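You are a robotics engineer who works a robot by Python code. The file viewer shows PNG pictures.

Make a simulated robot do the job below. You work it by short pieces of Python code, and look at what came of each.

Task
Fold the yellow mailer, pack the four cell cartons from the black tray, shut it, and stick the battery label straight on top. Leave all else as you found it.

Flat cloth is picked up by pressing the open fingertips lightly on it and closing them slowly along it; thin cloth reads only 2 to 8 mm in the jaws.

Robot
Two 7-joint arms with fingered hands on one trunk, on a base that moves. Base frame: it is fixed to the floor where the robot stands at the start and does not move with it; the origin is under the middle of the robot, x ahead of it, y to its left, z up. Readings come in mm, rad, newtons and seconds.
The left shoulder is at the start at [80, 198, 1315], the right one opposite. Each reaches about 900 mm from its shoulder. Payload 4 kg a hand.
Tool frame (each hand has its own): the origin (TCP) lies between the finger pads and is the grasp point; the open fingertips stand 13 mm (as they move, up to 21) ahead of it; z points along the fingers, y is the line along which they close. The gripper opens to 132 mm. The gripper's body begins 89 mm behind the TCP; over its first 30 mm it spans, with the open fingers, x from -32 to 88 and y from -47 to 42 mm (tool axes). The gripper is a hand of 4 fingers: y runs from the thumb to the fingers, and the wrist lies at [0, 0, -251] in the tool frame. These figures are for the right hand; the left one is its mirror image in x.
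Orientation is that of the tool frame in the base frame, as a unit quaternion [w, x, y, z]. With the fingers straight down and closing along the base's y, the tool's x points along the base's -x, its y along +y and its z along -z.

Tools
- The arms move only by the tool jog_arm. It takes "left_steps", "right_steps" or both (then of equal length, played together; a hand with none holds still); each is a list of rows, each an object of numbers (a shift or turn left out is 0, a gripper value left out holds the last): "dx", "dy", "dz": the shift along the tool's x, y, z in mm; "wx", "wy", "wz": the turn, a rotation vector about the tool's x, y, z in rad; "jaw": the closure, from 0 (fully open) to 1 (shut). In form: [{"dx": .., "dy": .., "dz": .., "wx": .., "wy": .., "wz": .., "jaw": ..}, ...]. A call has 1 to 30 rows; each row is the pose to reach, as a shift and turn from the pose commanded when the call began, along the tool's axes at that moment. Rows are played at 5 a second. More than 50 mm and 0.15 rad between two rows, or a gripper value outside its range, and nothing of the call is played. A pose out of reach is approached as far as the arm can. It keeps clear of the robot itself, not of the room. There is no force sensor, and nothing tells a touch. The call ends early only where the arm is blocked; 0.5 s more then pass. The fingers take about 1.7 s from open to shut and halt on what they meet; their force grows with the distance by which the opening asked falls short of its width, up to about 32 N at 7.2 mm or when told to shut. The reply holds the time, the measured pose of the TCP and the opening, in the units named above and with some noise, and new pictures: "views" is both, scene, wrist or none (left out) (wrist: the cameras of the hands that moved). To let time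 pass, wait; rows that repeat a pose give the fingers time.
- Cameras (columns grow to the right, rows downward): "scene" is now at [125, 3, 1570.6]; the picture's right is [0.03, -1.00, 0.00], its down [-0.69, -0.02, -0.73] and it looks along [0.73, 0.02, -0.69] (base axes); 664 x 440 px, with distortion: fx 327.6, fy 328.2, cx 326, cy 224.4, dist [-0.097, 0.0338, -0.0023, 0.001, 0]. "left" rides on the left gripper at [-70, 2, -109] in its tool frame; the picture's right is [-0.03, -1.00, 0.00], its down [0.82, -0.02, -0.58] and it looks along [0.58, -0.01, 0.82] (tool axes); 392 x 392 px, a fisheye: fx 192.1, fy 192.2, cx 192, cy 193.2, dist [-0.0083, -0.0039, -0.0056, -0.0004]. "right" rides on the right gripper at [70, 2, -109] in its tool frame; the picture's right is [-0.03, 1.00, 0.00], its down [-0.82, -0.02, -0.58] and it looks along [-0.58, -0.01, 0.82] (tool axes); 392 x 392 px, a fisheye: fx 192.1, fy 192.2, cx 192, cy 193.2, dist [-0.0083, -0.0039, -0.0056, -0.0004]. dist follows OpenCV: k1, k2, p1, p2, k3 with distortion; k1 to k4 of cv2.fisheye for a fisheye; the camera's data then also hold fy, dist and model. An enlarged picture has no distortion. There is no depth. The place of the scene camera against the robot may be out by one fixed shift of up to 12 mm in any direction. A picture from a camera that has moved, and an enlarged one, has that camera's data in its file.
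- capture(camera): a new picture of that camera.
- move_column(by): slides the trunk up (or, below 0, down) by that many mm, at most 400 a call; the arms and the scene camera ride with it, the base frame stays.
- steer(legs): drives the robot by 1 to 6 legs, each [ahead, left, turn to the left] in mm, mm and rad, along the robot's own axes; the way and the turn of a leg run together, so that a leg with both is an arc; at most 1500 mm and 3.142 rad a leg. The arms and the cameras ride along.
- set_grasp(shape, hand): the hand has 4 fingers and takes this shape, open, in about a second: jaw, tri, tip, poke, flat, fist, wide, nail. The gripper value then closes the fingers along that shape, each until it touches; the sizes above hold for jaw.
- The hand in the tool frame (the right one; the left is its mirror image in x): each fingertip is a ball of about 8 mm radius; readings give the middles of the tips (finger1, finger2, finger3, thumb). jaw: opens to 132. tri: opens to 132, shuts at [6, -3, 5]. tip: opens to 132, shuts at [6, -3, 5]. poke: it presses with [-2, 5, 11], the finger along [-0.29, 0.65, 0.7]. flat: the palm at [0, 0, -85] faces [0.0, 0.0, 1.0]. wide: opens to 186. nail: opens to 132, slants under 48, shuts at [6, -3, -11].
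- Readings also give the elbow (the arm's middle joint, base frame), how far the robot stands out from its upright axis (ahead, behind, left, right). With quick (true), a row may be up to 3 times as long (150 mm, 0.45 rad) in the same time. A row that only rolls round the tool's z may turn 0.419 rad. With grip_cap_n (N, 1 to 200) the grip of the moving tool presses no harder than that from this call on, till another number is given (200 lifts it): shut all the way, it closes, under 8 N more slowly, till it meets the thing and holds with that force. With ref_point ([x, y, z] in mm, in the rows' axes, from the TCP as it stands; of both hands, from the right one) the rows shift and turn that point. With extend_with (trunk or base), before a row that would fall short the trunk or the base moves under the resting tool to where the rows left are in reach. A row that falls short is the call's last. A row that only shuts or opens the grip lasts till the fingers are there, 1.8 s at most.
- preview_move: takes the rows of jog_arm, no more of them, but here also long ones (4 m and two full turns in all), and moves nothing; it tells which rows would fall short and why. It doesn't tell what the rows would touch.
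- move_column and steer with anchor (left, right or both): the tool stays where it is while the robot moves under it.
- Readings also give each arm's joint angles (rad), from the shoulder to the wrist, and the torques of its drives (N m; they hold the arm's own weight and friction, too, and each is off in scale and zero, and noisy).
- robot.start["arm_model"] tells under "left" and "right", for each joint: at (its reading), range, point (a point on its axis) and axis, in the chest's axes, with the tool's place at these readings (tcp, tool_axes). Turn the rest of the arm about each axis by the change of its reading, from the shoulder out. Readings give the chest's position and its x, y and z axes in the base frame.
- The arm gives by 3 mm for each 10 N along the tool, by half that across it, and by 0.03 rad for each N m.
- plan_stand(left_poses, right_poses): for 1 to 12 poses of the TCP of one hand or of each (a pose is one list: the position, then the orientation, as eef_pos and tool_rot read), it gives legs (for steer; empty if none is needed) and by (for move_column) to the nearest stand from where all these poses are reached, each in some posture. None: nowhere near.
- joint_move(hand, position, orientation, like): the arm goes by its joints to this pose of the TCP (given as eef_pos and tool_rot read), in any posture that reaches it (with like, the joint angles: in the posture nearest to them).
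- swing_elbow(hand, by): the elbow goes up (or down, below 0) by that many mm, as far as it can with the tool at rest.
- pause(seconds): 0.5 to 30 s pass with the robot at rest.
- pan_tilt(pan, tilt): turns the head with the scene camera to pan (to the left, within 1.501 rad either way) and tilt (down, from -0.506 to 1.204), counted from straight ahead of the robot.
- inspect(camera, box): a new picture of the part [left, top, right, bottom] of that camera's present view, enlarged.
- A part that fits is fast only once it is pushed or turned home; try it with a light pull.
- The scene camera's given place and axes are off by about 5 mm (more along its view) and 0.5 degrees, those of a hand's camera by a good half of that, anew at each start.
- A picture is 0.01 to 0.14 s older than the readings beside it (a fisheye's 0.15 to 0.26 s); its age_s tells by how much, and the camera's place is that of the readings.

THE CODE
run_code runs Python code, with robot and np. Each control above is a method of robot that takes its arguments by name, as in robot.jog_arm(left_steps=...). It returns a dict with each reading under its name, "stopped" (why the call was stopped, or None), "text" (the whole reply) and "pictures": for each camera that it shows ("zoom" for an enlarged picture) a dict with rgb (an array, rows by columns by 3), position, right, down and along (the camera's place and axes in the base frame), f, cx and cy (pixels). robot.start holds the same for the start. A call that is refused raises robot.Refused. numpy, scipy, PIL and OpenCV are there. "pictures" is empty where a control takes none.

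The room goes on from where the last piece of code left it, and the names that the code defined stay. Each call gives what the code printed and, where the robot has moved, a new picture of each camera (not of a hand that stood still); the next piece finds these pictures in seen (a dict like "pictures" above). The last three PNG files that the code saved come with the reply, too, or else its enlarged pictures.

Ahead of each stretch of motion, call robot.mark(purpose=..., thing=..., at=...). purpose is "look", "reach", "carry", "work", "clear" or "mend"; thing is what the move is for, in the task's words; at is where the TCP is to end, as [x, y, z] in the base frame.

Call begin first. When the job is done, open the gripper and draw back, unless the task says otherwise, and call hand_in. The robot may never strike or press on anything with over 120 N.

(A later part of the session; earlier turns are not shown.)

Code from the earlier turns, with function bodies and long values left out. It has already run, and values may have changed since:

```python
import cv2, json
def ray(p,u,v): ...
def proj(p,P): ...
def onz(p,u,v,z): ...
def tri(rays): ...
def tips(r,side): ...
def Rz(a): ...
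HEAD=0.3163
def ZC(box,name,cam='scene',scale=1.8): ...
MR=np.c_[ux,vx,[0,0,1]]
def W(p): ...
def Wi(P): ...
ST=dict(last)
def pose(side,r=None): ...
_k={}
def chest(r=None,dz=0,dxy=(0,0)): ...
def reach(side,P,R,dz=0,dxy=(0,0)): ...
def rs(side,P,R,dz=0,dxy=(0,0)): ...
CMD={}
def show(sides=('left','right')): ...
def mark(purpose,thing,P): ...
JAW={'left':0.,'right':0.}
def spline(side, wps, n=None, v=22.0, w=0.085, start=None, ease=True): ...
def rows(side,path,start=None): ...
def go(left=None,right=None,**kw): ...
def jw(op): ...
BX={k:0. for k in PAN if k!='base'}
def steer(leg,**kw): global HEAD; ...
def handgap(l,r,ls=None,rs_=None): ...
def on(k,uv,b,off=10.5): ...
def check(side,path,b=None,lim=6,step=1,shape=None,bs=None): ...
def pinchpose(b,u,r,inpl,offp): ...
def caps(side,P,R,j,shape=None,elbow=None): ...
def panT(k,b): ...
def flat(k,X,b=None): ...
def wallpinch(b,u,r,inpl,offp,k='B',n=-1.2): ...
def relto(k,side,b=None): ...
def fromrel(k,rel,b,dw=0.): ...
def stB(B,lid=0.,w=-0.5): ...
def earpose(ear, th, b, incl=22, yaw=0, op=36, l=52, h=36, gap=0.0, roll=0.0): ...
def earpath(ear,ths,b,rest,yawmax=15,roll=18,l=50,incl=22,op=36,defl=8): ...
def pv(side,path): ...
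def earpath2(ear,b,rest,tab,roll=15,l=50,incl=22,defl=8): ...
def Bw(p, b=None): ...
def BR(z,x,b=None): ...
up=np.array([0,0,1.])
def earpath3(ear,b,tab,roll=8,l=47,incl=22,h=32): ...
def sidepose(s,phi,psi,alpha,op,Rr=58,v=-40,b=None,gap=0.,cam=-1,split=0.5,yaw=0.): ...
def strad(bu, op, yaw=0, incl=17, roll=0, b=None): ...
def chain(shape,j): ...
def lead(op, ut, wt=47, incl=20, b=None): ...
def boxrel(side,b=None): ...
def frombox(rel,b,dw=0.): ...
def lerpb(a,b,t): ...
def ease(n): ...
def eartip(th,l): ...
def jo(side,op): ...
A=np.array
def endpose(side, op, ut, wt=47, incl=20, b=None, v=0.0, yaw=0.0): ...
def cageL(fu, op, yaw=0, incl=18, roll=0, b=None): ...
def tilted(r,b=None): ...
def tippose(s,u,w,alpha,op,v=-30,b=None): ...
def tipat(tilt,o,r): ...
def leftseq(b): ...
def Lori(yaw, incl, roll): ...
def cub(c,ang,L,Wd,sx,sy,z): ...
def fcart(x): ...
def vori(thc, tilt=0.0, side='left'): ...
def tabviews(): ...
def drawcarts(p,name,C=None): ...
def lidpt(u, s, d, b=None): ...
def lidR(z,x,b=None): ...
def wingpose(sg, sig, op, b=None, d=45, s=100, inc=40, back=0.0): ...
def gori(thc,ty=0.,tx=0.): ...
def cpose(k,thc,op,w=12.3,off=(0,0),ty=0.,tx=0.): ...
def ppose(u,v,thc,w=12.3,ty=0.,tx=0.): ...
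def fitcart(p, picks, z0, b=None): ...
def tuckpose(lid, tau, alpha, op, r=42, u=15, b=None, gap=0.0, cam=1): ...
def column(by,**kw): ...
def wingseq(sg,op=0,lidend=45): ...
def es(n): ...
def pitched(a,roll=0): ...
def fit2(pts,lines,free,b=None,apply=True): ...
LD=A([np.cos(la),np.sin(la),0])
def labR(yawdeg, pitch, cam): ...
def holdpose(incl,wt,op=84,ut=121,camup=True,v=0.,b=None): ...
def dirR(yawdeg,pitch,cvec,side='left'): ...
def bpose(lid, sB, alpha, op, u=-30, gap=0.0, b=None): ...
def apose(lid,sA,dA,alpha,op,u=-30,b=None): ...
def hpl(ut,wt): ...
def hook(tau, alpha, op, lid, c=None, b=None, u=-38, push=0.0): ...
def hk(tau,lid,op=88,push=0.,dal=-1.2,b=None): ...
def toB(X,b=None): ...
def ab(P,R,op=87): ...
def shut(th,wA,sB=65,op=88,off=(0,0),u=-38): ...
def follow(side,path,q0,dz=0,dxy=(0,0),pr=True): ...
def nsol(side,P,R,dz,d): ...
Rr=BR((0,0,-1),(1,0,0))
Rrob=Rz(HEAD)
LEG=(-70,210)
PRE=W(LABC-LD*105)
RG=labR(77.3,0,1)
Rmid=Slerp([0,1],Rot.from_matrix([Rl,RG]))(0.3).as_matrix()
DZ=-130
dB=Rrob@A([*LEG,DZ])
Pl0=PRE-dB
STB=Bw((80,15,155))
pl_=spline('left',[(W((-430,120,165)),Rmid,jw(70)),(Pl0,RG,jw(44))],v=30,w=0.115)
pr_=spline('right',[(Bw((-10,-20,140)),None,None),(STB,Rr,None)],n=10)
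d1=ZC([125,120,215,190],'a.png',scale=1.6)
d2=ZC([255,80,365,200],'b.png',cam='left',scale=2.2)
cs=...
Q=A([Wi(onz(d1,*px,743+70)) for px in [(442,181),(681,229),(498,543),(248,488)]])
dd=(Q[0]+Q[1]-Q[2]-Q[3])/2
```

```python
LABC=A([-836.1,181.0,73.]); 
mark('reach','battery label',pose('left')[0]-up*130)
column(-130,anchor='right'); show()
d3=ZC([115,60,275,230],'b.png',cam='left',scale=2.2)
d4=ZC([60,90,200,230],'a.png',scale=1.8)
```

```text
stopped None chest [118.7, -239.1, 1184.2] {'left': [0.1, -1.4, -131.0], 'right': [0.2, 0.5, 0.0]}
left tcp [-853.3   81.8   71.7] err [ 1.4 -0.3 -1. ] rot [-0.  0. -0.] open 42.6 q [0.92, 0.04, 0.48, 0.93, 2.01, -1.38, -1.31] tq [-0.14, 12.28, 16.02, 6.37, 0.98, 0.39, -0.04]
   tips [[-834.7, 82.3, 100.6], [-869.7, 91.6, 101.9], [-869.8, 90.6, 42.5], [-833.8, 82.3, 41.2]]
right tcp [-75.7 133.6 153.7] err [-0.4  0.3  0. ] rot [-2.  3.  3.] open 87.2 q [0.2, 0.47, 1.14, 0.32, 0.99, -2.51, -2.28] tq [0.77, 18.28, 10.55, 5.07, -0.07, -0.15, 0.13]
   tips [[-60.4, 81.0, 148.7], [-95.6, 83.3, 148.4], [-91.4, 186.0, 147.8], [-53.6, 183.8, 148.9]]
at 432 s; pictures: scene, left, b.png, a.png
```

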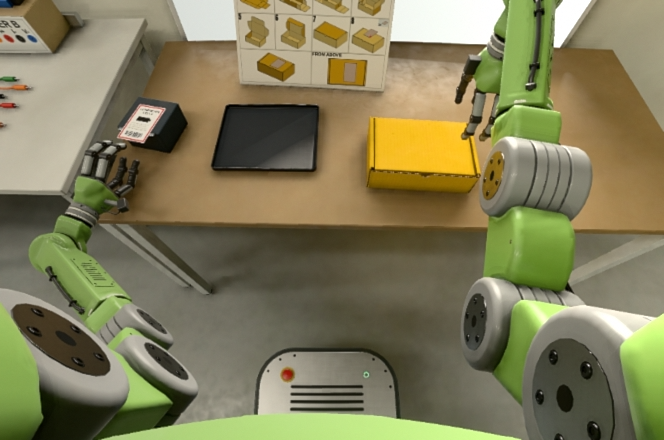

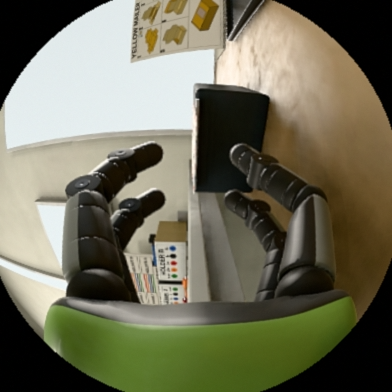

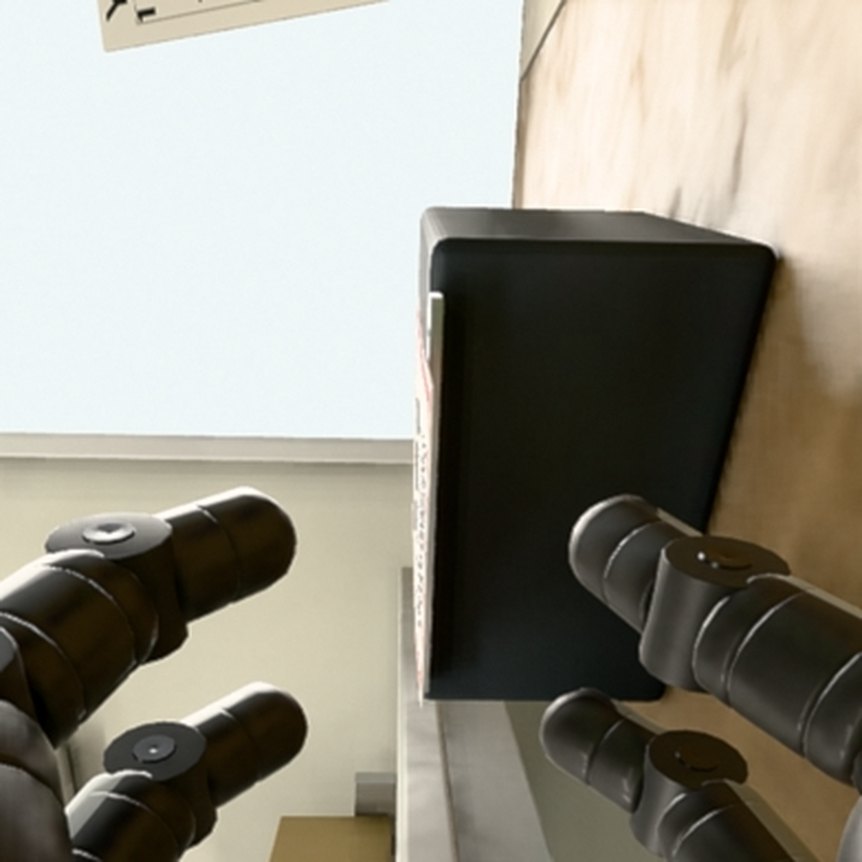

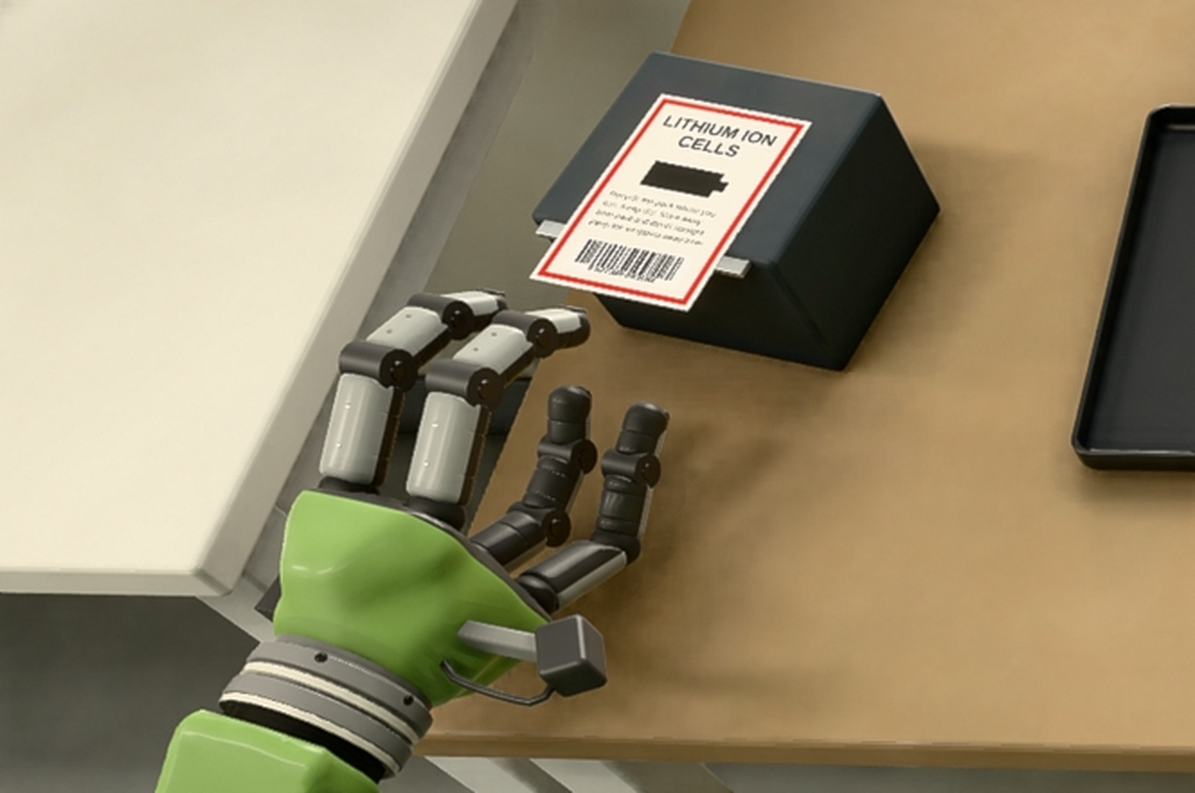

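```python
T=tips(ST,'left'); print(proj(d4,T).round())
print([Wi(onz(d4,*px,T[i][2])).round(1).tolist() for i,px in [(2,(569,404)),(3,(648,421))]], Wi(T[2:]).round(1).tolist())
Q=A([Wi(onz(d4,*px,743+72.5)) for px in [(661,94),(811,122),(688,310),(530,277)]]); print(Q.round(1),Q.mean(0))
dd=(Q[0]+Q[1]-Q[2]-Q[3])/2; print(np.degrees(np.arctan2(dd[1],dd[0])),np.linalg.norm(dd),np.linalg.norm(Q[0]-Q[1]))
P,R=pose('left'); print((MR.T@R).round(3), np.degrees(np.arctan2((MR.T@R)[1,2],(MR.T@R)[0,2])))
for px in [(433,376),(430,690)]: 
    o,d=ray(d3,*px); print(((o-P)@R).round(1),(d@R).round(3))
X,e=tri([ray(d4,688,310),ray(d3,433,378)]); print(Wi(X).round(1),e,((X-P)@R).round(1))
X,e=tri([ray(d4,530,277),ray(d3,429,690)]); print(Wi(X).round(1),e,((X-P)@R).round(1))
```

```text
[[572. 333.]
 [492. 311.]
 [575. 406.]
 [652. 424.]]
[[-872.5, 91.4, 42.5], [-836.2, 84.0, 41.2]] [[-869.8, 90.6, 42.5], [-833.8, 82.3, 41.2]]
[[-861.3  246.4   72.5]
 [-787.6  230.2   72.5]
 [-812.4  119.3   72.5]
 [-886.1  136.1   72.5]] [-836.9  183.    72.5]
77.349159374091 113.41919197935884 75.47375039291283
[[-1.   0.   0.2]
 [ 0.2  0.   1. ]
 [ 0.   1.  -0. ]] 77.4831068026396
[ -69.1    6.  -109. ] [ 0.2 -0.   1. ]
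[ -69.1    6.  -109. ] [ 0.6 -0.   0.8]
[-810.1  117.6   73.7] [1.1, 1.1] [-34.3   2.5  44.3]
[-882.6  135.6   72.8] [2.6, 2.6] [40.3  1.2 46.1]
at 432 s; pictures: none, as the robot has not moved
```

```python
CMD['left']=pose('left'); P,R=CMD['left']
PG=P+R@A([3.,1.,52.]); RG=labR(77.3,0,1)
p=spline('left',[(P+R@A([3.,1.,28.]),RG,jw(26)),(PG,RG,jw(16))],n=7)
mark('reach','battery label',PG)
go(left=p)
d3=ZC([135,100,255,260],'b.png',cam='left',scale=2.0)
go(left=[(PG,RG,1.0)],grip_cap_n=20); show(('left',))
d5=ZC([135,100,255,260],'c.png',cam='left',scale=2.0)
d4=ZC([80,85,200,195],'a.png',scale=1.8)
```

```text
left tcp [-848.1  134.5   73. ] err [-3.2  1.3  0.6] rot [ 4. -1.  2.] open 0.0 q [0.82, 0.18, 0.41, 0.83, 2.01, -1.26, -1.4] tq [-0.14, 12.8, 15.91, 6.28, 0.87, -0.04, -0.03]
   tips [[-828.9, 135.4, 79.2], [-864.3, 143.5, 79.7], [-864.9, 142.8, 67.0], [-828.5, 135.9, 66.5]]
at 435 s; pictures: scene, left, b.png, c.png, a.png
```

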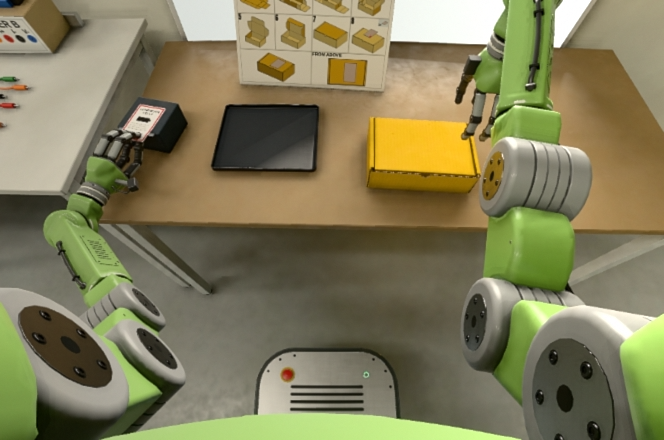

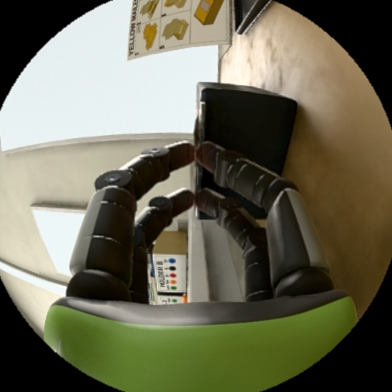

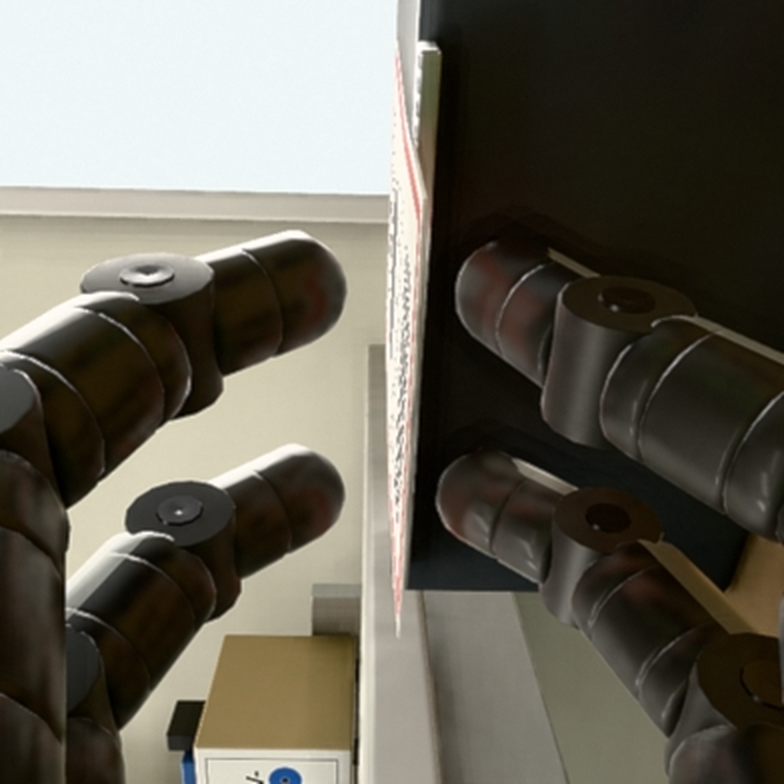

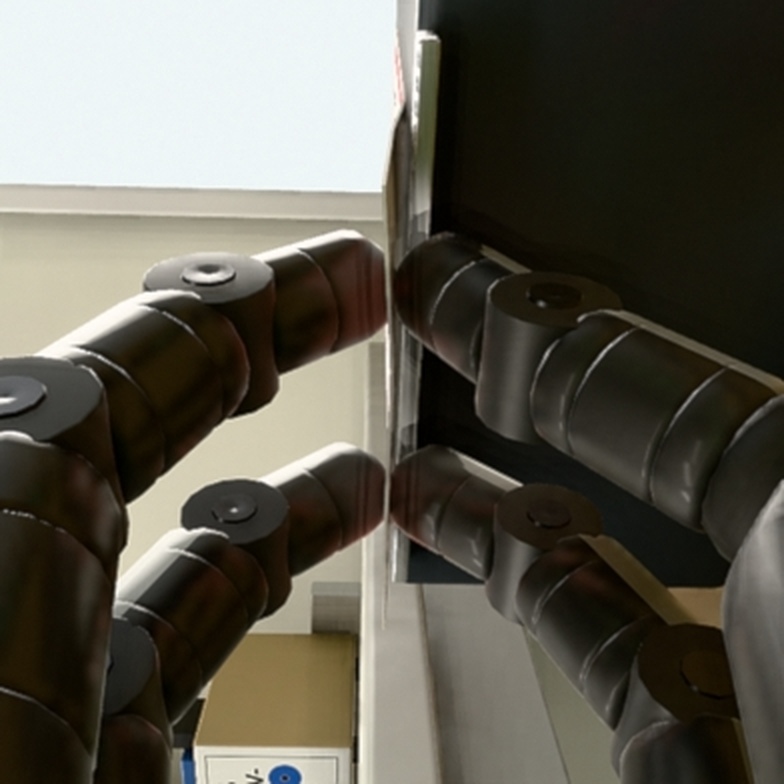

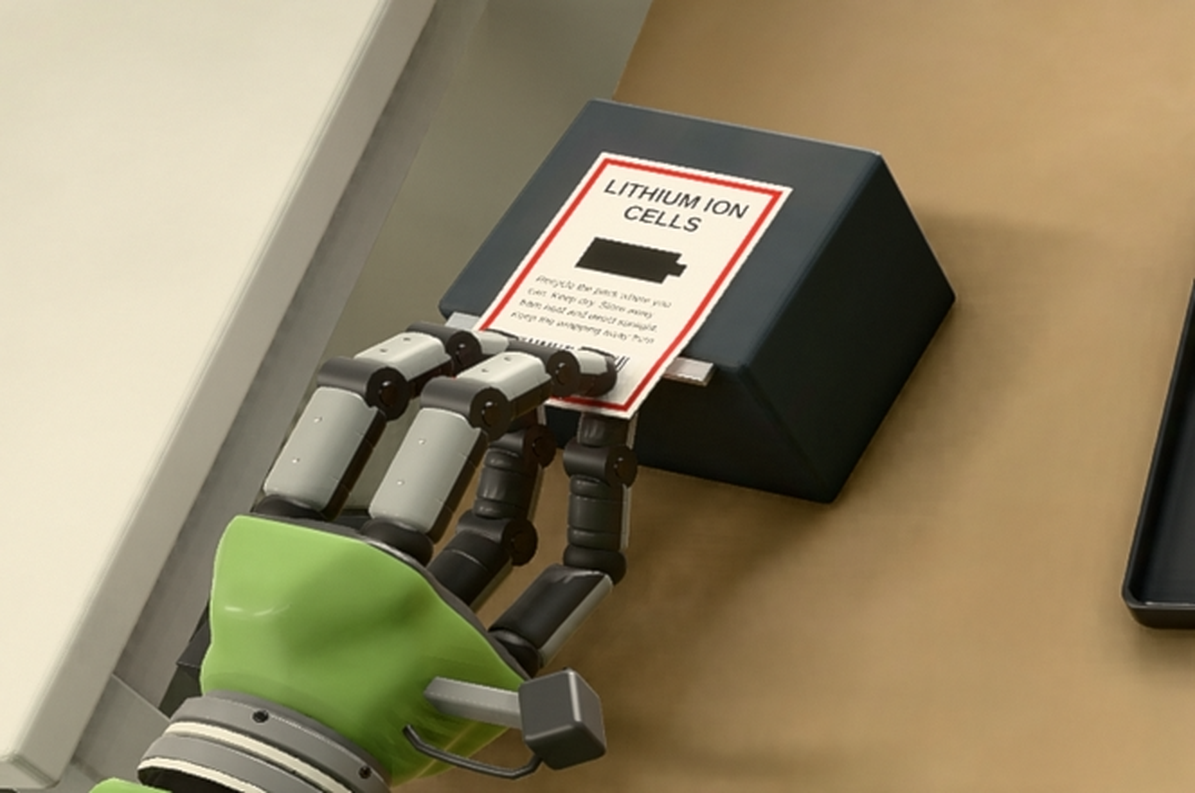

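```python
LDb=MR@LD
def peel(s,phi): 
    f=np.radians(phi); return (PG+LDb*s*(1-np.cos(f))+up*s*np.sin(f),labR(77.3,phi,1),1.0)
p=spline('left',[peel(28,14),peel(55,28)],n=8)
print(pv('left',p))
mark('work','battery label: peel it off the dispenser',p[-1][0])
go(left=p); show(('left',))
d5=ZC([115,60,295,260],'c.png',cam='left',scale=2.0)
d4=ZC([80,75,200,185],'a.png',scale=1.8)
```

```text
every row is in reach
left tcp [-844.5  137.9   99. ] err [-1.  -1.6  0.8] rot [ 1. -2.  3.] open 0.0 q [0.76, 0.06, 0.77, 0.95, 1.34, -1.42, -0.68] tq [0.17, 14.3, 18.84, 6.73, 0.59, 1.11, -0.01]
   tips [[-825.4, 139.9, 101.6], [-860.7, 147.8, 101.6], [-861.7, 143.4, 92.4], [-825.7, 134.7, 93.1]]
at 438 s; pictures: scene, left, c.png, a.png
```

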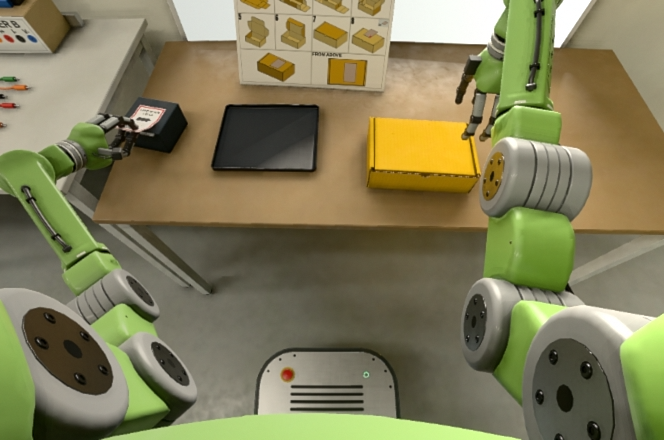

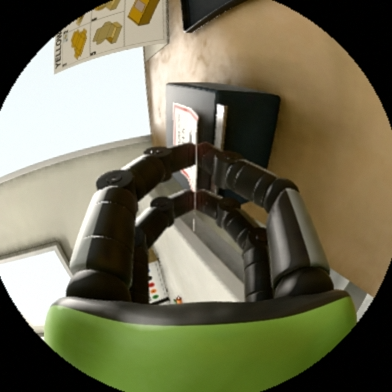

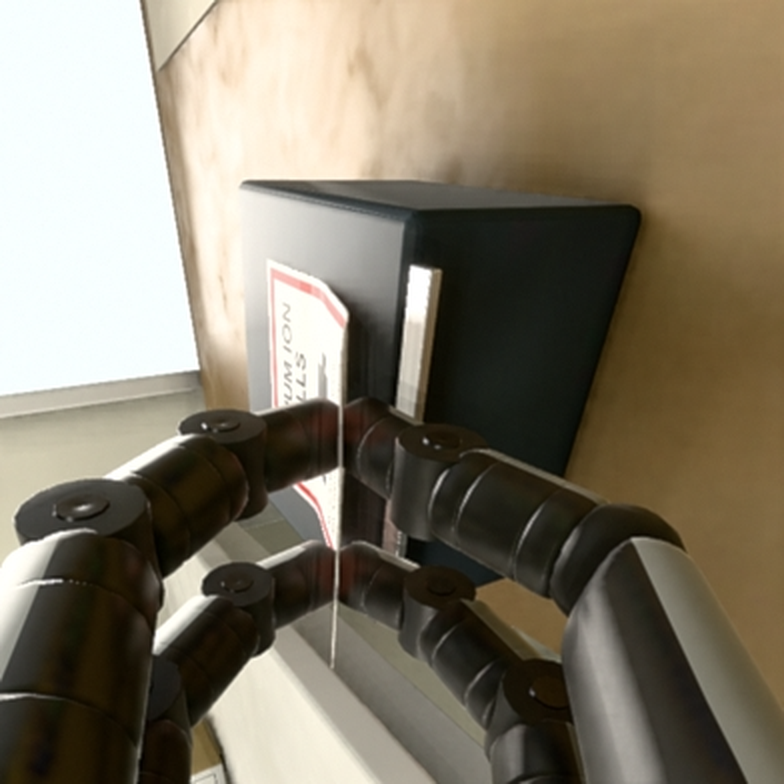

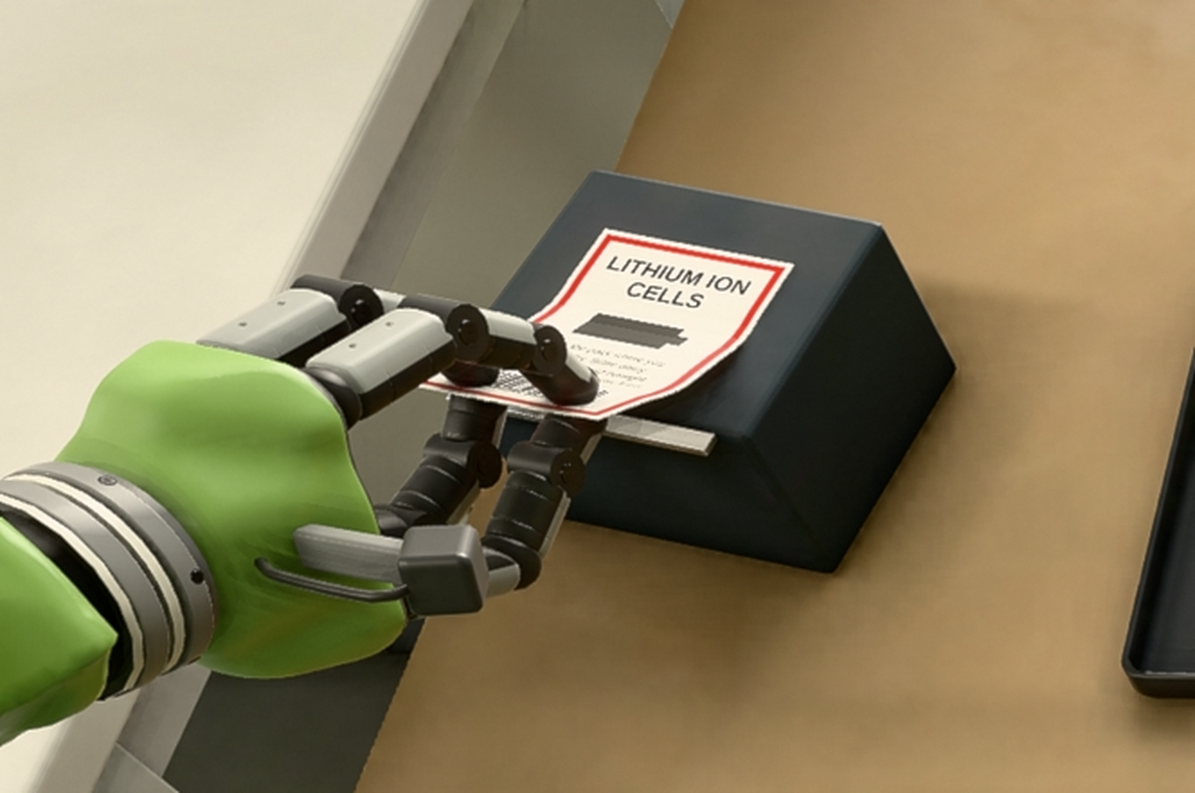

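```python
p=spline('left',[peel(85,32),peel(112,35),(PG+LDb*20+up*90,labR(77.3,34,1),1.0)],n=9)
print(pv('left',p))
mark('work','battery label: peel it off the dispenser',p[-1][0])
go(left=p); show(('left',))
d5=ZC([115,60,295,260],'c.png',cam='left',scale=2.0)
d4=ZC([70,60,200,175],'a.png',scale=1.8)
```

```text
every row is in reach
left tcp [-843.2  151.5  162.6] err [-2.7 -1.2  0.2] rot [0. 5. 3.] open 0.0 q [0.71, 0.13, 0.91, 0.92, 1.24, -1.59, -0.42] tq [0.11, 15.43, 18.33, 5.96, 0.75, 0.95, -0.01]
   tips [[-824.1, 153.8, 164.4], [-859.4, 161.7, 164.6], [-860.6, 156.4, 156.0], [-824.6, 147.7, 156.5]]
at 440 s; pictures: scene, left, c.png, a.png
```

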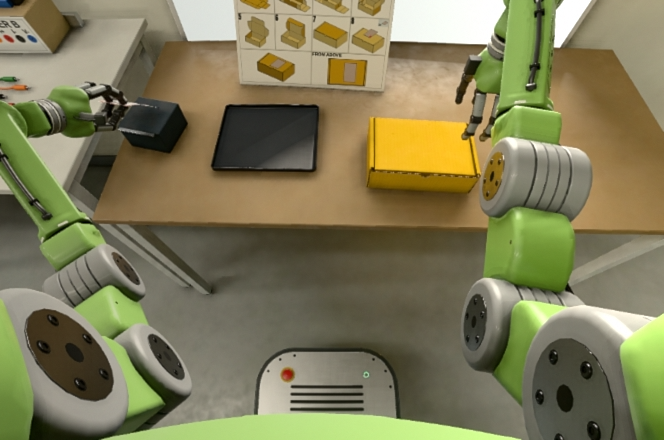

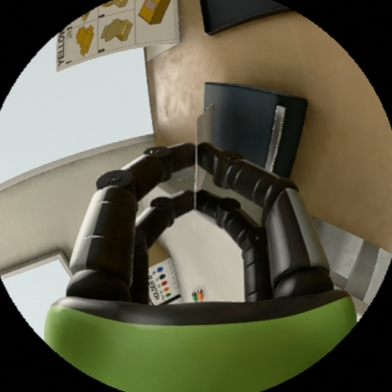

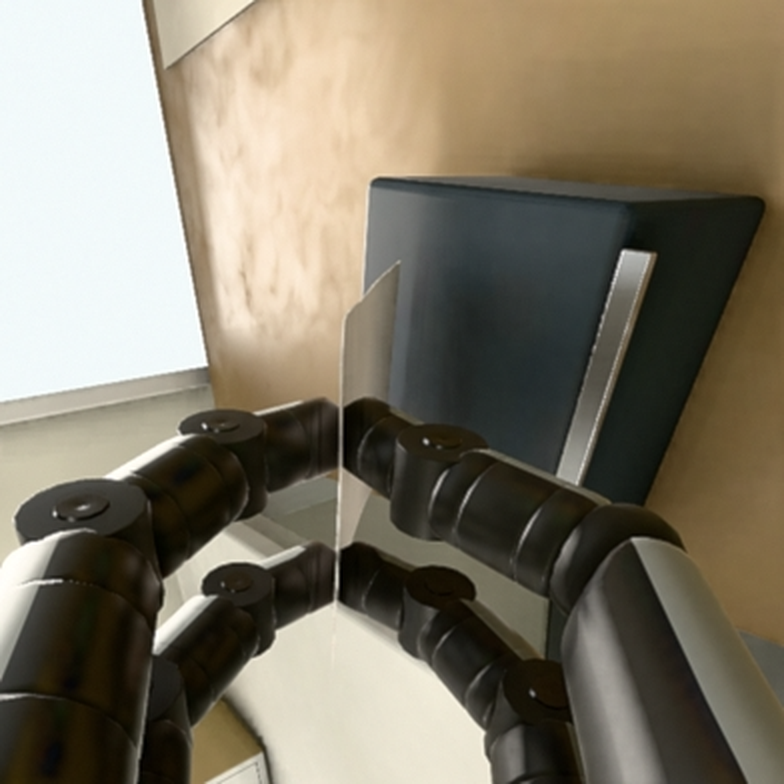

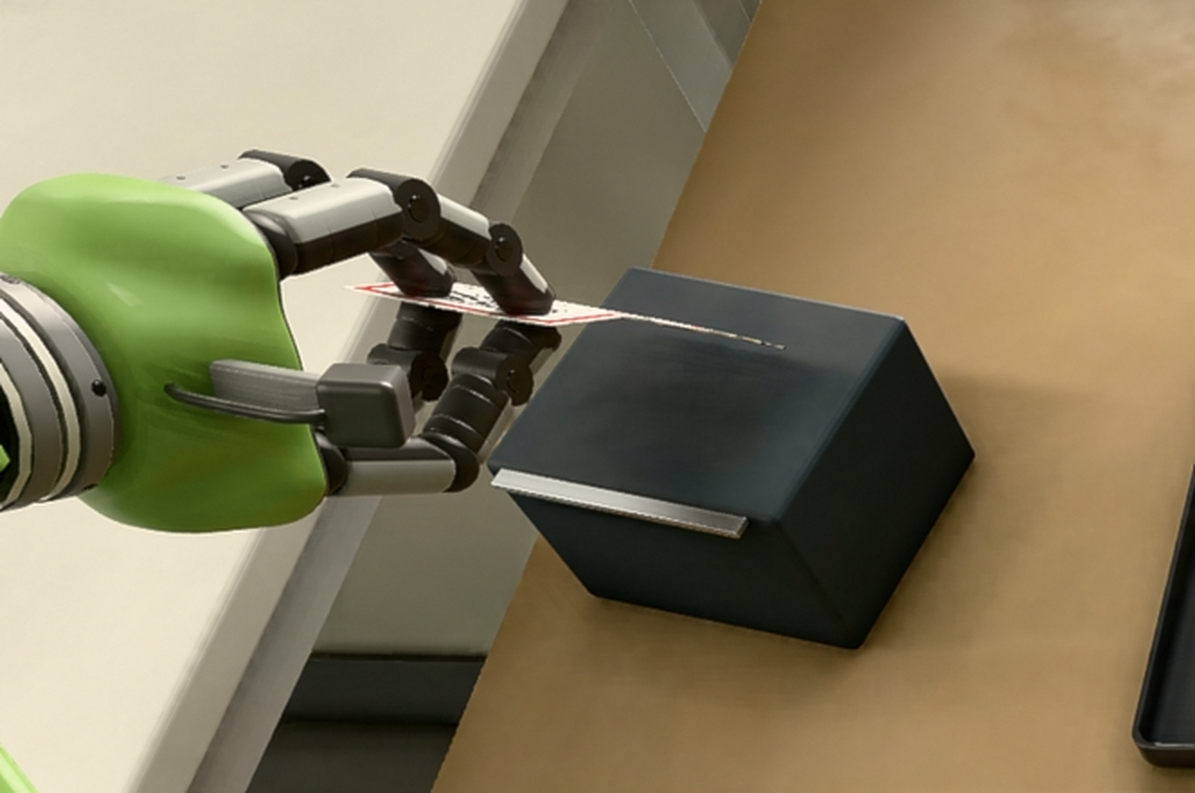

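```python
P,R=pose('left')
for a_,b_ in [((785,347),(400,261)),((556,326),(339,535))]:
    X,e=tri([ray(d4,*a_),ray(d5,*b_)]); print(Wi(X).round(1),e,((X-P)@R).round(1))
bx2=ZC([355,105,490,200],'a.png',scale=1.9)
cd=ZC([315,45,380,92],'b.png',scale=1.5)
rr=ZC([100,80,300,275],'c.png',cam='right',scale=2.2)
```

```text
[-789.8  215.6   88.7] [0.5, 0.5] [-38.6 -19.6 102.7]
[-859.4  193.7  127.9] [12.7, 12.7] [24.8 -7.8 50.7]
at 440 s; pictures: a.png, b.png, c.png
```

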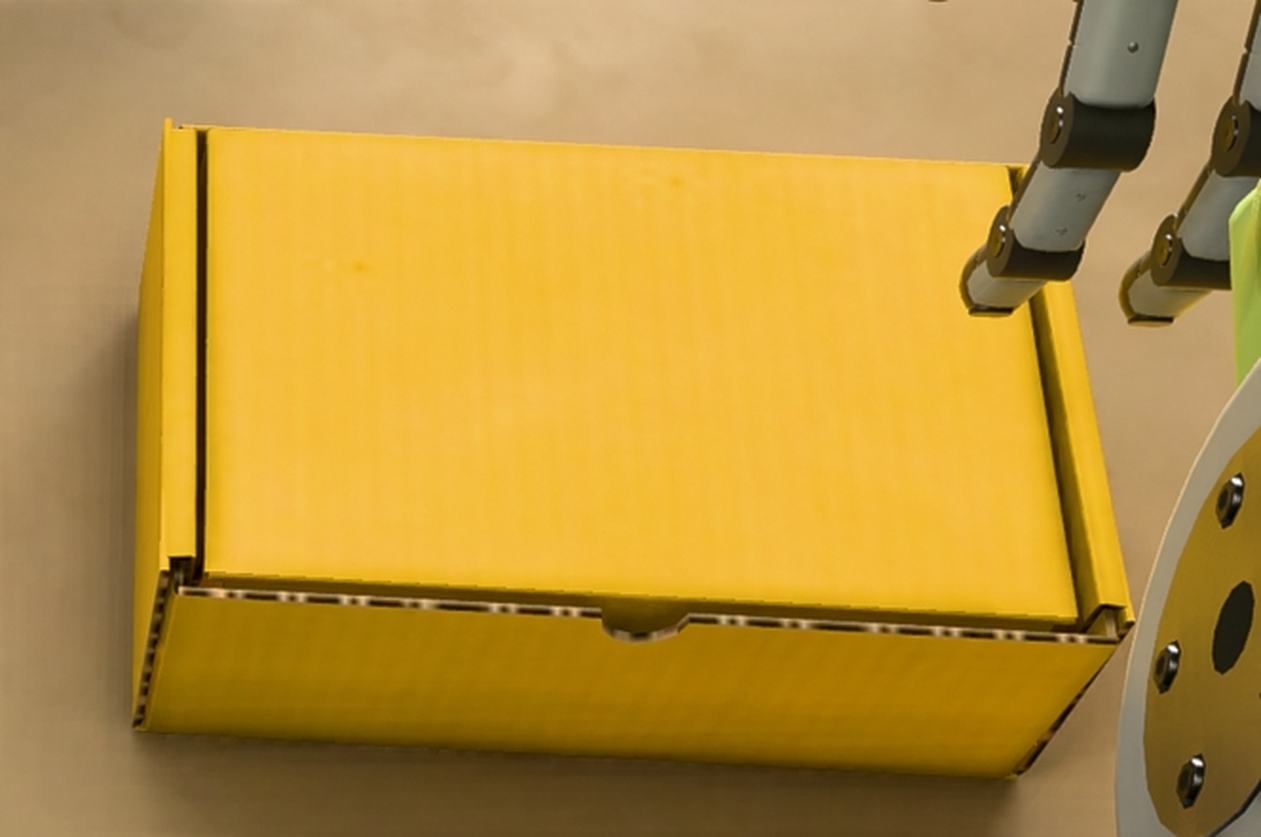

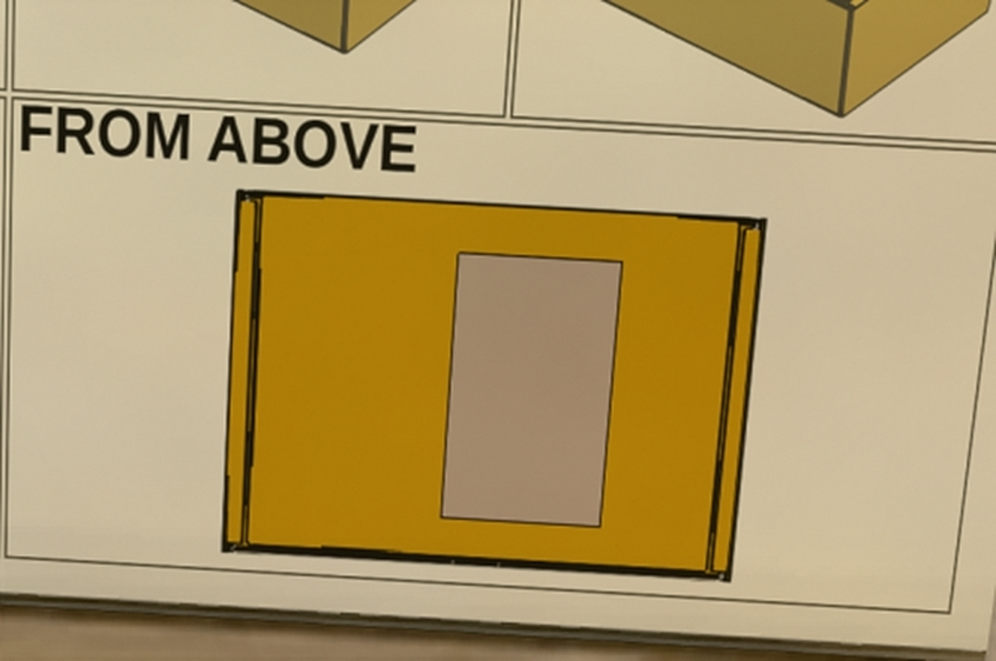

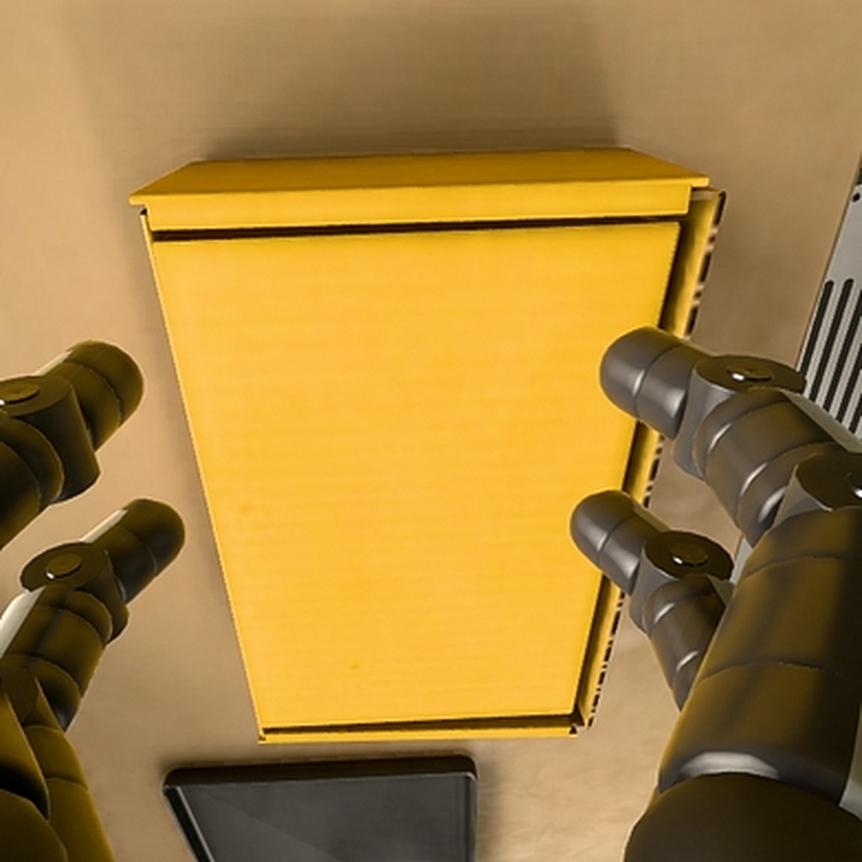

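```python
H=cv2.getPerspectiveTransform(np.float32([(236,190),(767,219),(730,581),(222,551)]),np.float32([(-123,78),(123,78),(123,-78),(-123,-78)]))
q=cv2.perspectiveTransform(np.float32([[(458,252),(623,262),(600,527),(441,517)]]),H)[0]; print(q.round(1),q.mean(0))
LC={}
for k,a_,b_ in [('BL',(208,128),(263,728)),('BR',(1007,166),(156,241)),('FR',(1077,620),(680,223)),('FL',(204,574),(573,712))]:
    X,e=tri([ray(bx2,*a_),ray(rr,*b_)]); LC[k]=Wi(X); print(k,Wi(X).round(1),e,toB(X).round(1), 'scene only',Wi(onz(bx2,*a_,743+73)).round(1),'right only',Wi(onz(rr,*b_,743+73)).round(1))
```

```text
[[-18.3  57.3]
 [ 58.6  57. ]
 [ 58.4 -57.3]
 [-18.1 -57. ]] [20.2 -0. ]
BL [-266.   204.4   72.4] [0.5, 0.5] [-108.8   77.1   72.4] scene only [-266.   203.1   73. ] right only [-265.8  204.7   73. ]
BR [-45.2 194.4  72. ] [0.2, 0.2] [112.2  75.5  72. ] scene only [-45.9 193.6  73. ] right only [-44.9 193.9  73. ]
FR [-52.1  44.8  68. ] [0.2, 0.2] [111.  -74.3  68. ] scene only [-54.6  41.   73. ] right only [-51.1  47.   73. ]
FL [-272.9   54.4   67.8] [0.0, 0.0] [-110.   -73.1   67.8] scene only [-273.7   50.5   73. ] right only [-265.9   56.3   73. ]
at 440 s; pictures: none, as the robot has not moved
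```

```python
BX.update(u=-159.0,v=123.7,yaw=-2.6,B=90.,lid=91.6,tuck=86,F=87.5)
YB=90+BX['yaw']; Rr=BR((0,0,-1),(1,0,0))
CMD['left']=pose('left'); CMD['right']=pose('right')
HOV=Bw((19,-39,134))
pl_=spline('left',[(W((-770,135,182)),labR(79,33,1),1.),(W((-560,105,185)),labR(83,29,1),1.),(W((-330,88,168)),labR(86.5,21,1),1.),(HOV,labR(YB,13,1),1.)],v=30,n=28)
pr_=spline('right',[(Bw((82,48,148)),Rr,None)],n=8); pr_=[(*CMD['right'],JAW['right'])]*12+pr_
print(pv('left',pl_),pv('right',pr_))
print([handgap(pl_[i],pr_[-1]) for i in (22,25,27)]); check('left',pl_[18:],lim=15)
follow('left',pl_[::3],ST['left_joint angles']);
```

```text
every row is in reach every row is in reach
[(110, 'tip+', 'mid+'), (49, 'tip+', 'mid+'), (23, 'tip+', 'tip+')]
0 [-828.  148.  168.] ([0.69, 0.12, 0.83, 1.08, 1.23, -1.63, -0.34], 8)
1 [-771.  135.  182.] ([0.6, -0.11, 1.0, 1.2, 1.16, -1.61, -0.23], 6)
2 [-698.  123.  184.] ([0.46, -0.28, 0.98, 1.47, 1.02, -1.55, -0.09], 6)
3 [-614.  111.  185.] ([0.23, -0.48, 1.04, 1.61, 0.76, -1.39, 0.05], 7)
4 [-524.  102.  184.] ([-0.08, -0.54, 0.98, 1.73, 0.41, -1.27, 0.3], 8)
5 [-433.   94.  179.] ([-0.41, -0.56, 0.99, 1.66, -0.0, -1.17, 0.63], 8)
6 [-345.   89.  170.] ([-0.69, -0.43, 0.94, 1.51, -0.34, -1.19, 0.96], 6)
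7 [-265.   86.  159.] ([-0.87, -0.2, 0.78, 1.37, -0.55, -1.22, 1.2], 6)
8 [-196.   84.  146.] ([-0.98, -0.04, 0.77, 1.08, -0.75, -1.21, 1.43], 7)
9 [-142.   84.  134.] ([-1.05, 0.14, 0.73, 0.81, -0.9, -1.21, 1.64], 7)
at 440 s; pictures: scene
```

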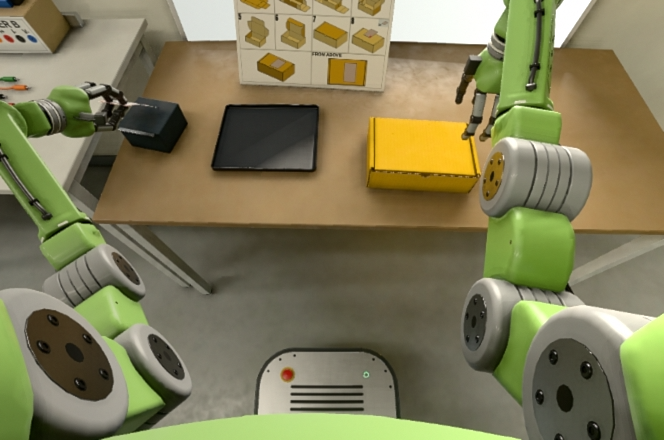

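```python
print('right elbow',Wi(A(ST['right_elbow'])),'right wrist',Wi(pose('right')[0]-251*pose('right')[1][:,2]))
for pit,w in((13,134),(20,104),(28,104)):
    R=labR(YB,pit,1); print('left wrist',Wi(Bw((19,-39,w))-251*R[:,2]))
n=len(pl_); pr2=pr_+[pr_[-1]]*(n-len(pr_))
print(robot.preview_move(left_steps=rows('left',pl_),right_steps=rows('right',pr2))['text'][:600])
print(ST['right_joint angles'])
```

```text
right elbow [-122.8 -161.   333. ] right wrist [-75.1 134.3 404.9]
left wrist [-152.9 -160.4  190.5]
left wrist [-152.5 -151.7  189.8]
left wrist [-151.8 -137.5  221.8]
every row is in reach
left fingertips at the last pose, as now bent (base frame): [[735.0, -312.0, 885.0], [726.0, -277.0, 885.0], [724.0, -277.0, 875.0], [733.0, -313.0, 875.0]]
right fingertips at the last pose, as now bent (base frame): [[779.0, -365.0, 886.0], [772.0, -330.0, 886.0], [872.0, -305.0, 885.0], [881.0, -341.0, 886.0]]
[0.204, 0.466, 1.14, 0.323, 0.991, -2.508, -2.285]
at 440 s; pictures: scene
```

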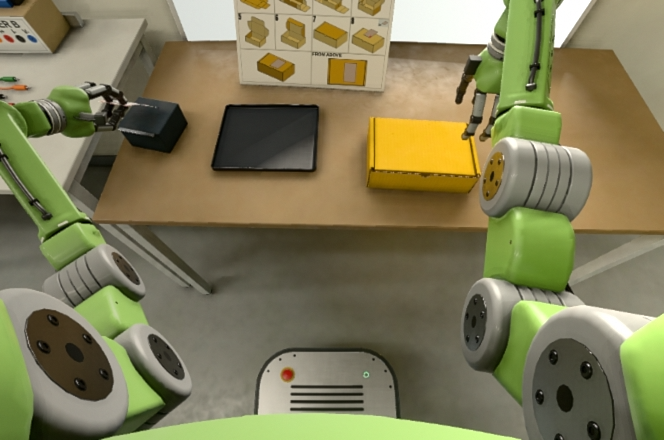

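```python
def pv2(l,r): 
    t=robot.preview_move(left_steps=rows('left',l),right_steps=rows('right',r))['text']; return t.split('left fingertips')[0][:500]
PL=(Bw((19,-41,105)),labR(YB,20,1),1.); PRS=(Bw((20,45,86)),Rr,1.)
l=pl_[::2]+[pl_[-1],PL,PL,PL]; r=pr2[::2]+[pr2[-1],pr2[-1],(Bw((30,47,120)),Rr,1.),PRS]
print(pv2(l,r))
def elbow(side,q,dz=0,dxy=(0,0)):
    c,Rc=chest(dz=dz,dxy=dxy); sg=1 if side=='left' else -1; yaw=sg*q[0]
    x=168*np.sin(q[1])+168*np.sin(q[1]+q[2])+36.2*np.cos(q[1]+q[2]); z=-168*np.cos(q[1])-168*np.cos(q[1]+q[2])+36.2*np.sin(q[1]+q[2])
    return Wi(c+Rc@(_k[side]['sh']+A([x*np.cos(yaw),x*np.sin(yaw),z])))
print(elbow('right',ST['right_joint angles']))
for dz,d in [(0,(0,0)),(60,(0,0)),(0,(0,-150)),(0,(20,-200))]:
    q=reach('right',*PRS[:2],dz,d); q=q[q[:,5]<0]; print(dz,d,[elbow('right',x,dz,d).round().tolist() for x in q], rs('left',*PL[:2],dz,d).split('|')[1])
```

```text
every row is in reach

[-127.6 -160.6  333.5]
0 (0, 0) [[-155.0, -139.0, 341.0], [-155.0, -138.0, 320.0], [-155.0, -136.0, 298.0], [-155.0, -133.0, 277.0], [-154.0, -128.0, 256.0]]  n5 q1 -1.0 q5 -0.9..-0.7 q6 -1.3..-1.1 q7 1.5..1.8
60 (0, 0) [[-155.0, -135.0, 384.0], [-155.0, -138.0, 363.0], [-155.0, -139.0, 341.0], [-155.0, -138.0, 320.0], [-155.0, -136.0, 298.0]]  n5 q1 -1.0 q5 -1.0..-0.8 q6 -1.2..-1.1 q7 1.6..1.9
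0 (0, -150) [[-75.0, -133.0, 341.0], [-75.0, -133.0, 320.0], [-75.0, -131.0, 298.0], [-76.0, -127.0, 277.0], [-77.0, -122.0, 256.0]]  n8 q1 -0.8 q5 -0.9..-0.5 q6 -1.2..-0.9 q7 1.2..1.5
0 (20, -200) [[-47.0, -126.0, 341.0], [-47.0, -126.0, 320.0], [-48.0, -124.0, 298.0], [-49.0, -120.0, 277.0], [-50.0, -116.0, 256.0]]  n7 q1 -0.8 q5 -0.9..-0.5 q6 -1.2..-0.9 q7 1.1..1.5
at 440 s; pictures: scene
```

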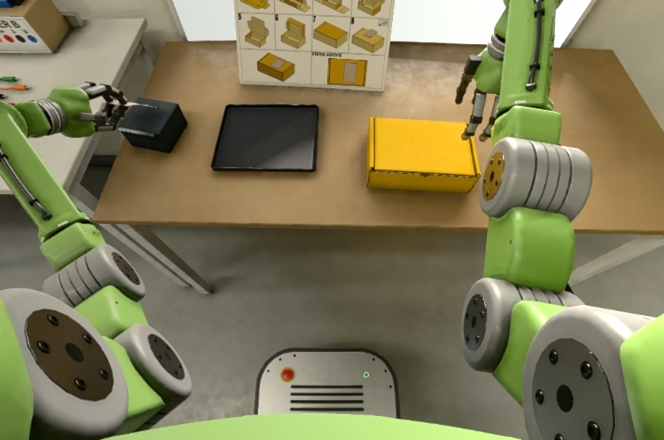

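```python
LEG2=(20,-240); dB=Rz(HEAD)@A([*LEG2,0.])
H1=Bw((4,-42,158))-dB; print(Wi(H1))
print(rs('right',Bw((85,48,148)),Rr,0,LEG2),'\n',rs('left',*PL[:2],0,LEG2),'\n',rs('right',*PRS[:2],0,LEG2),'\n',rs('right',Bw((20,-50,82)),Rr,0,LEG2))
pl_=spline('left',[(W((-770,132,180)),labR(79,32,1),1.),(W((-570,88,178)),labR(84,24,1),1.),(H1,labR(YB,16,1),1.)],v=30,n=19)
pr_=spline('right',[(Bw((85,48,148)),Rr,None)],n=8)
print(pv2(pl_,pr_+[pr_[-1]]*11))
follow('left',pl_[::3],ST['left_joint angles']);
```

```text
[-396.3   55.3  158. ]
n4 q1 -0.2 q5 2.0..2.3 q6 2.3..2.7 q7 -0.9..-0.5 | n4 q1 -0.2 q5 0.8..1.2 q6 -2.7..-2.3 q7 -2.0..-1.7 
 n7 q1 -0.7 q5 1.9..2.1 q6 0.8..1.1 q7 -2.7..-2.2 | n7 q1 -0.7 q5 -0.8..-0.4 q6 -1.1..-0.8 q7 1.0..1.4 
 n5 q1 -0.3 q5 2.1..2.4 q6 2.1..2.6 q7 -0.6..-0.3 | n5 q1 -0.3 q5 0.7..1.0 q6 -2.6..-2.1 q7 -2.0..-1.7 
 n5 q1 -0.4 q5 2.0..2.4 q6 2.2..2.7 q7 -0.7..-0.3 | n5 q1 -0.4 q5 0.8..1.2 q6 -2.7..-2.2 q7 -1.9..-1.5
every row is in reach

0 [-828.  147.  167.] ([0.69, 0.03, 1.04, 0.88, 1.22, -1.56, -0.42], 8)
1 [-769.  132.  180.] ([0.61, -0.22, 1.19, 1.06, 1.15, -1.52, -0.31], 6)
2 [-692.  114.  180.] ([0.46, -0.54, 1.29, 1.27, 0.99, -1.34, -0.26], 7)
3 [-607.   96.  179.] ([0.22, -0.73, 1.22, 1.54, 0.71, -1.13, -0.09], 7)
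4 [-524.   79.  176.] ([-0.11, -0.88, 1.22, 1.62, 0.25, -0.89, 0.22], 7)
5 [-451.   65.  167.] ([-0.42, -0.89, 1.19, 1.58, -0.27, -0.83, 0.71], 7)
6 [-396.   55.  158.] ([-0.64, -0.85, 1.23, 1.44, -0.61, -0.9, 1.09], 7)
at 440 s; pictures: scene
```

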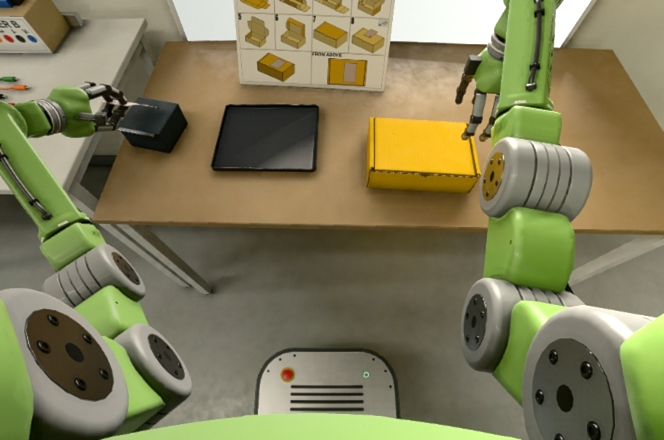

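```python
mark('carry','battery label',H1)
go(left=pl_,right=pr_); show()
Pl,Rl=pose('left'); assert np.linalg.norm(Pl-H1)<10
mark('carry','battery label',H1+dB)
steer([*LEG2,0.],anchor='right')
for s in CMD: CMD[s]=pose(s)
show(); print(Wi(A(ST['right_elbow'])))
e1=ZC([250,95,400,215],'a.png',scale=1.9)
e2=ZC([100,60,300,270],'b.png',cam='right',scale=2.2)
e3=ZC([135,60,315,260],'c.png',cam='left',scale=2.0)
```

```text
left tcp [-395.7   55.   162.1] err [ 0.6 -0.4  4.1] rot [ 4. -4. -1.] open 0.0 q [-0.64, -0.64, 0.89, 1.7, -0.48, -1.0, 0.99] tq [-0.07, 5.37, 14.37, 6.62, -0.46, 0.7, 0.01]
   tips [[-377.3, 59.6, 165.9], [-413.4, 61.3, 165.9], [-413.5, 58.8, 156.0], [-376.6, 56.3, 156.6]]
right tcp [-73.7 167.5 148. ] err [-1.8 -0.2  0. ] rot [-1.  2. -2.] open 87.2 q [0.2, 0.67, 0.89, 0.32, 0.91, -2.4, -2.36] tq [0.59, 18.86, 10.71, 5.19, -0.13, -0.14, 0.15]
   tips [[-58.4, 115.0, 142.7], [-93.7, 117.4, 142.4], [-89.2, 220.0, 142.4], [-51.4, 217.7, 143.5]]
stopped None base [209.6, -465.8, 0.306] 0.3089 [-123.2 -459.9 -743. ]
left tcp [-154.7   81.3  162.6] err [0. 0. 0.] rot [ 0. -0. -0.] open 0.0 q [-0.64, -0.64, 0.89, 1.7, -0.48, -1.0, 0.99] tq [0.16, 5.21, 14.35, 6.86, -0.51, 0.77, 0.01]
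   tips [[-136.3, 85.9, 166.4], [-172.5, 87.6, 166.4], [-172.5, 85.1, 156.5], [-135.6, 82.5, 157.1]]
right tcp [-67.9 166.1 147.9] err [0. 0. 0.] rot [ 0. -0.  0.] open 87.2 q [-0.23, 0.57, 1.07, 0.22, 0.89, -2.37, -1.95] tq [0.4, 18.19, 10.48, 5.46, -0.1, -0.01, 0.01]
   tips [[-52.9, 113.5, 142.6], [-88.1, 116.0, 142.3], [-83.3, 218.6, 142.3], [-45.5, 216.2, 143.4]]
[   6.4 -127.9  349.1]
at 450 s; pictures: scene, right, left, a.png, b.png, c.png
```

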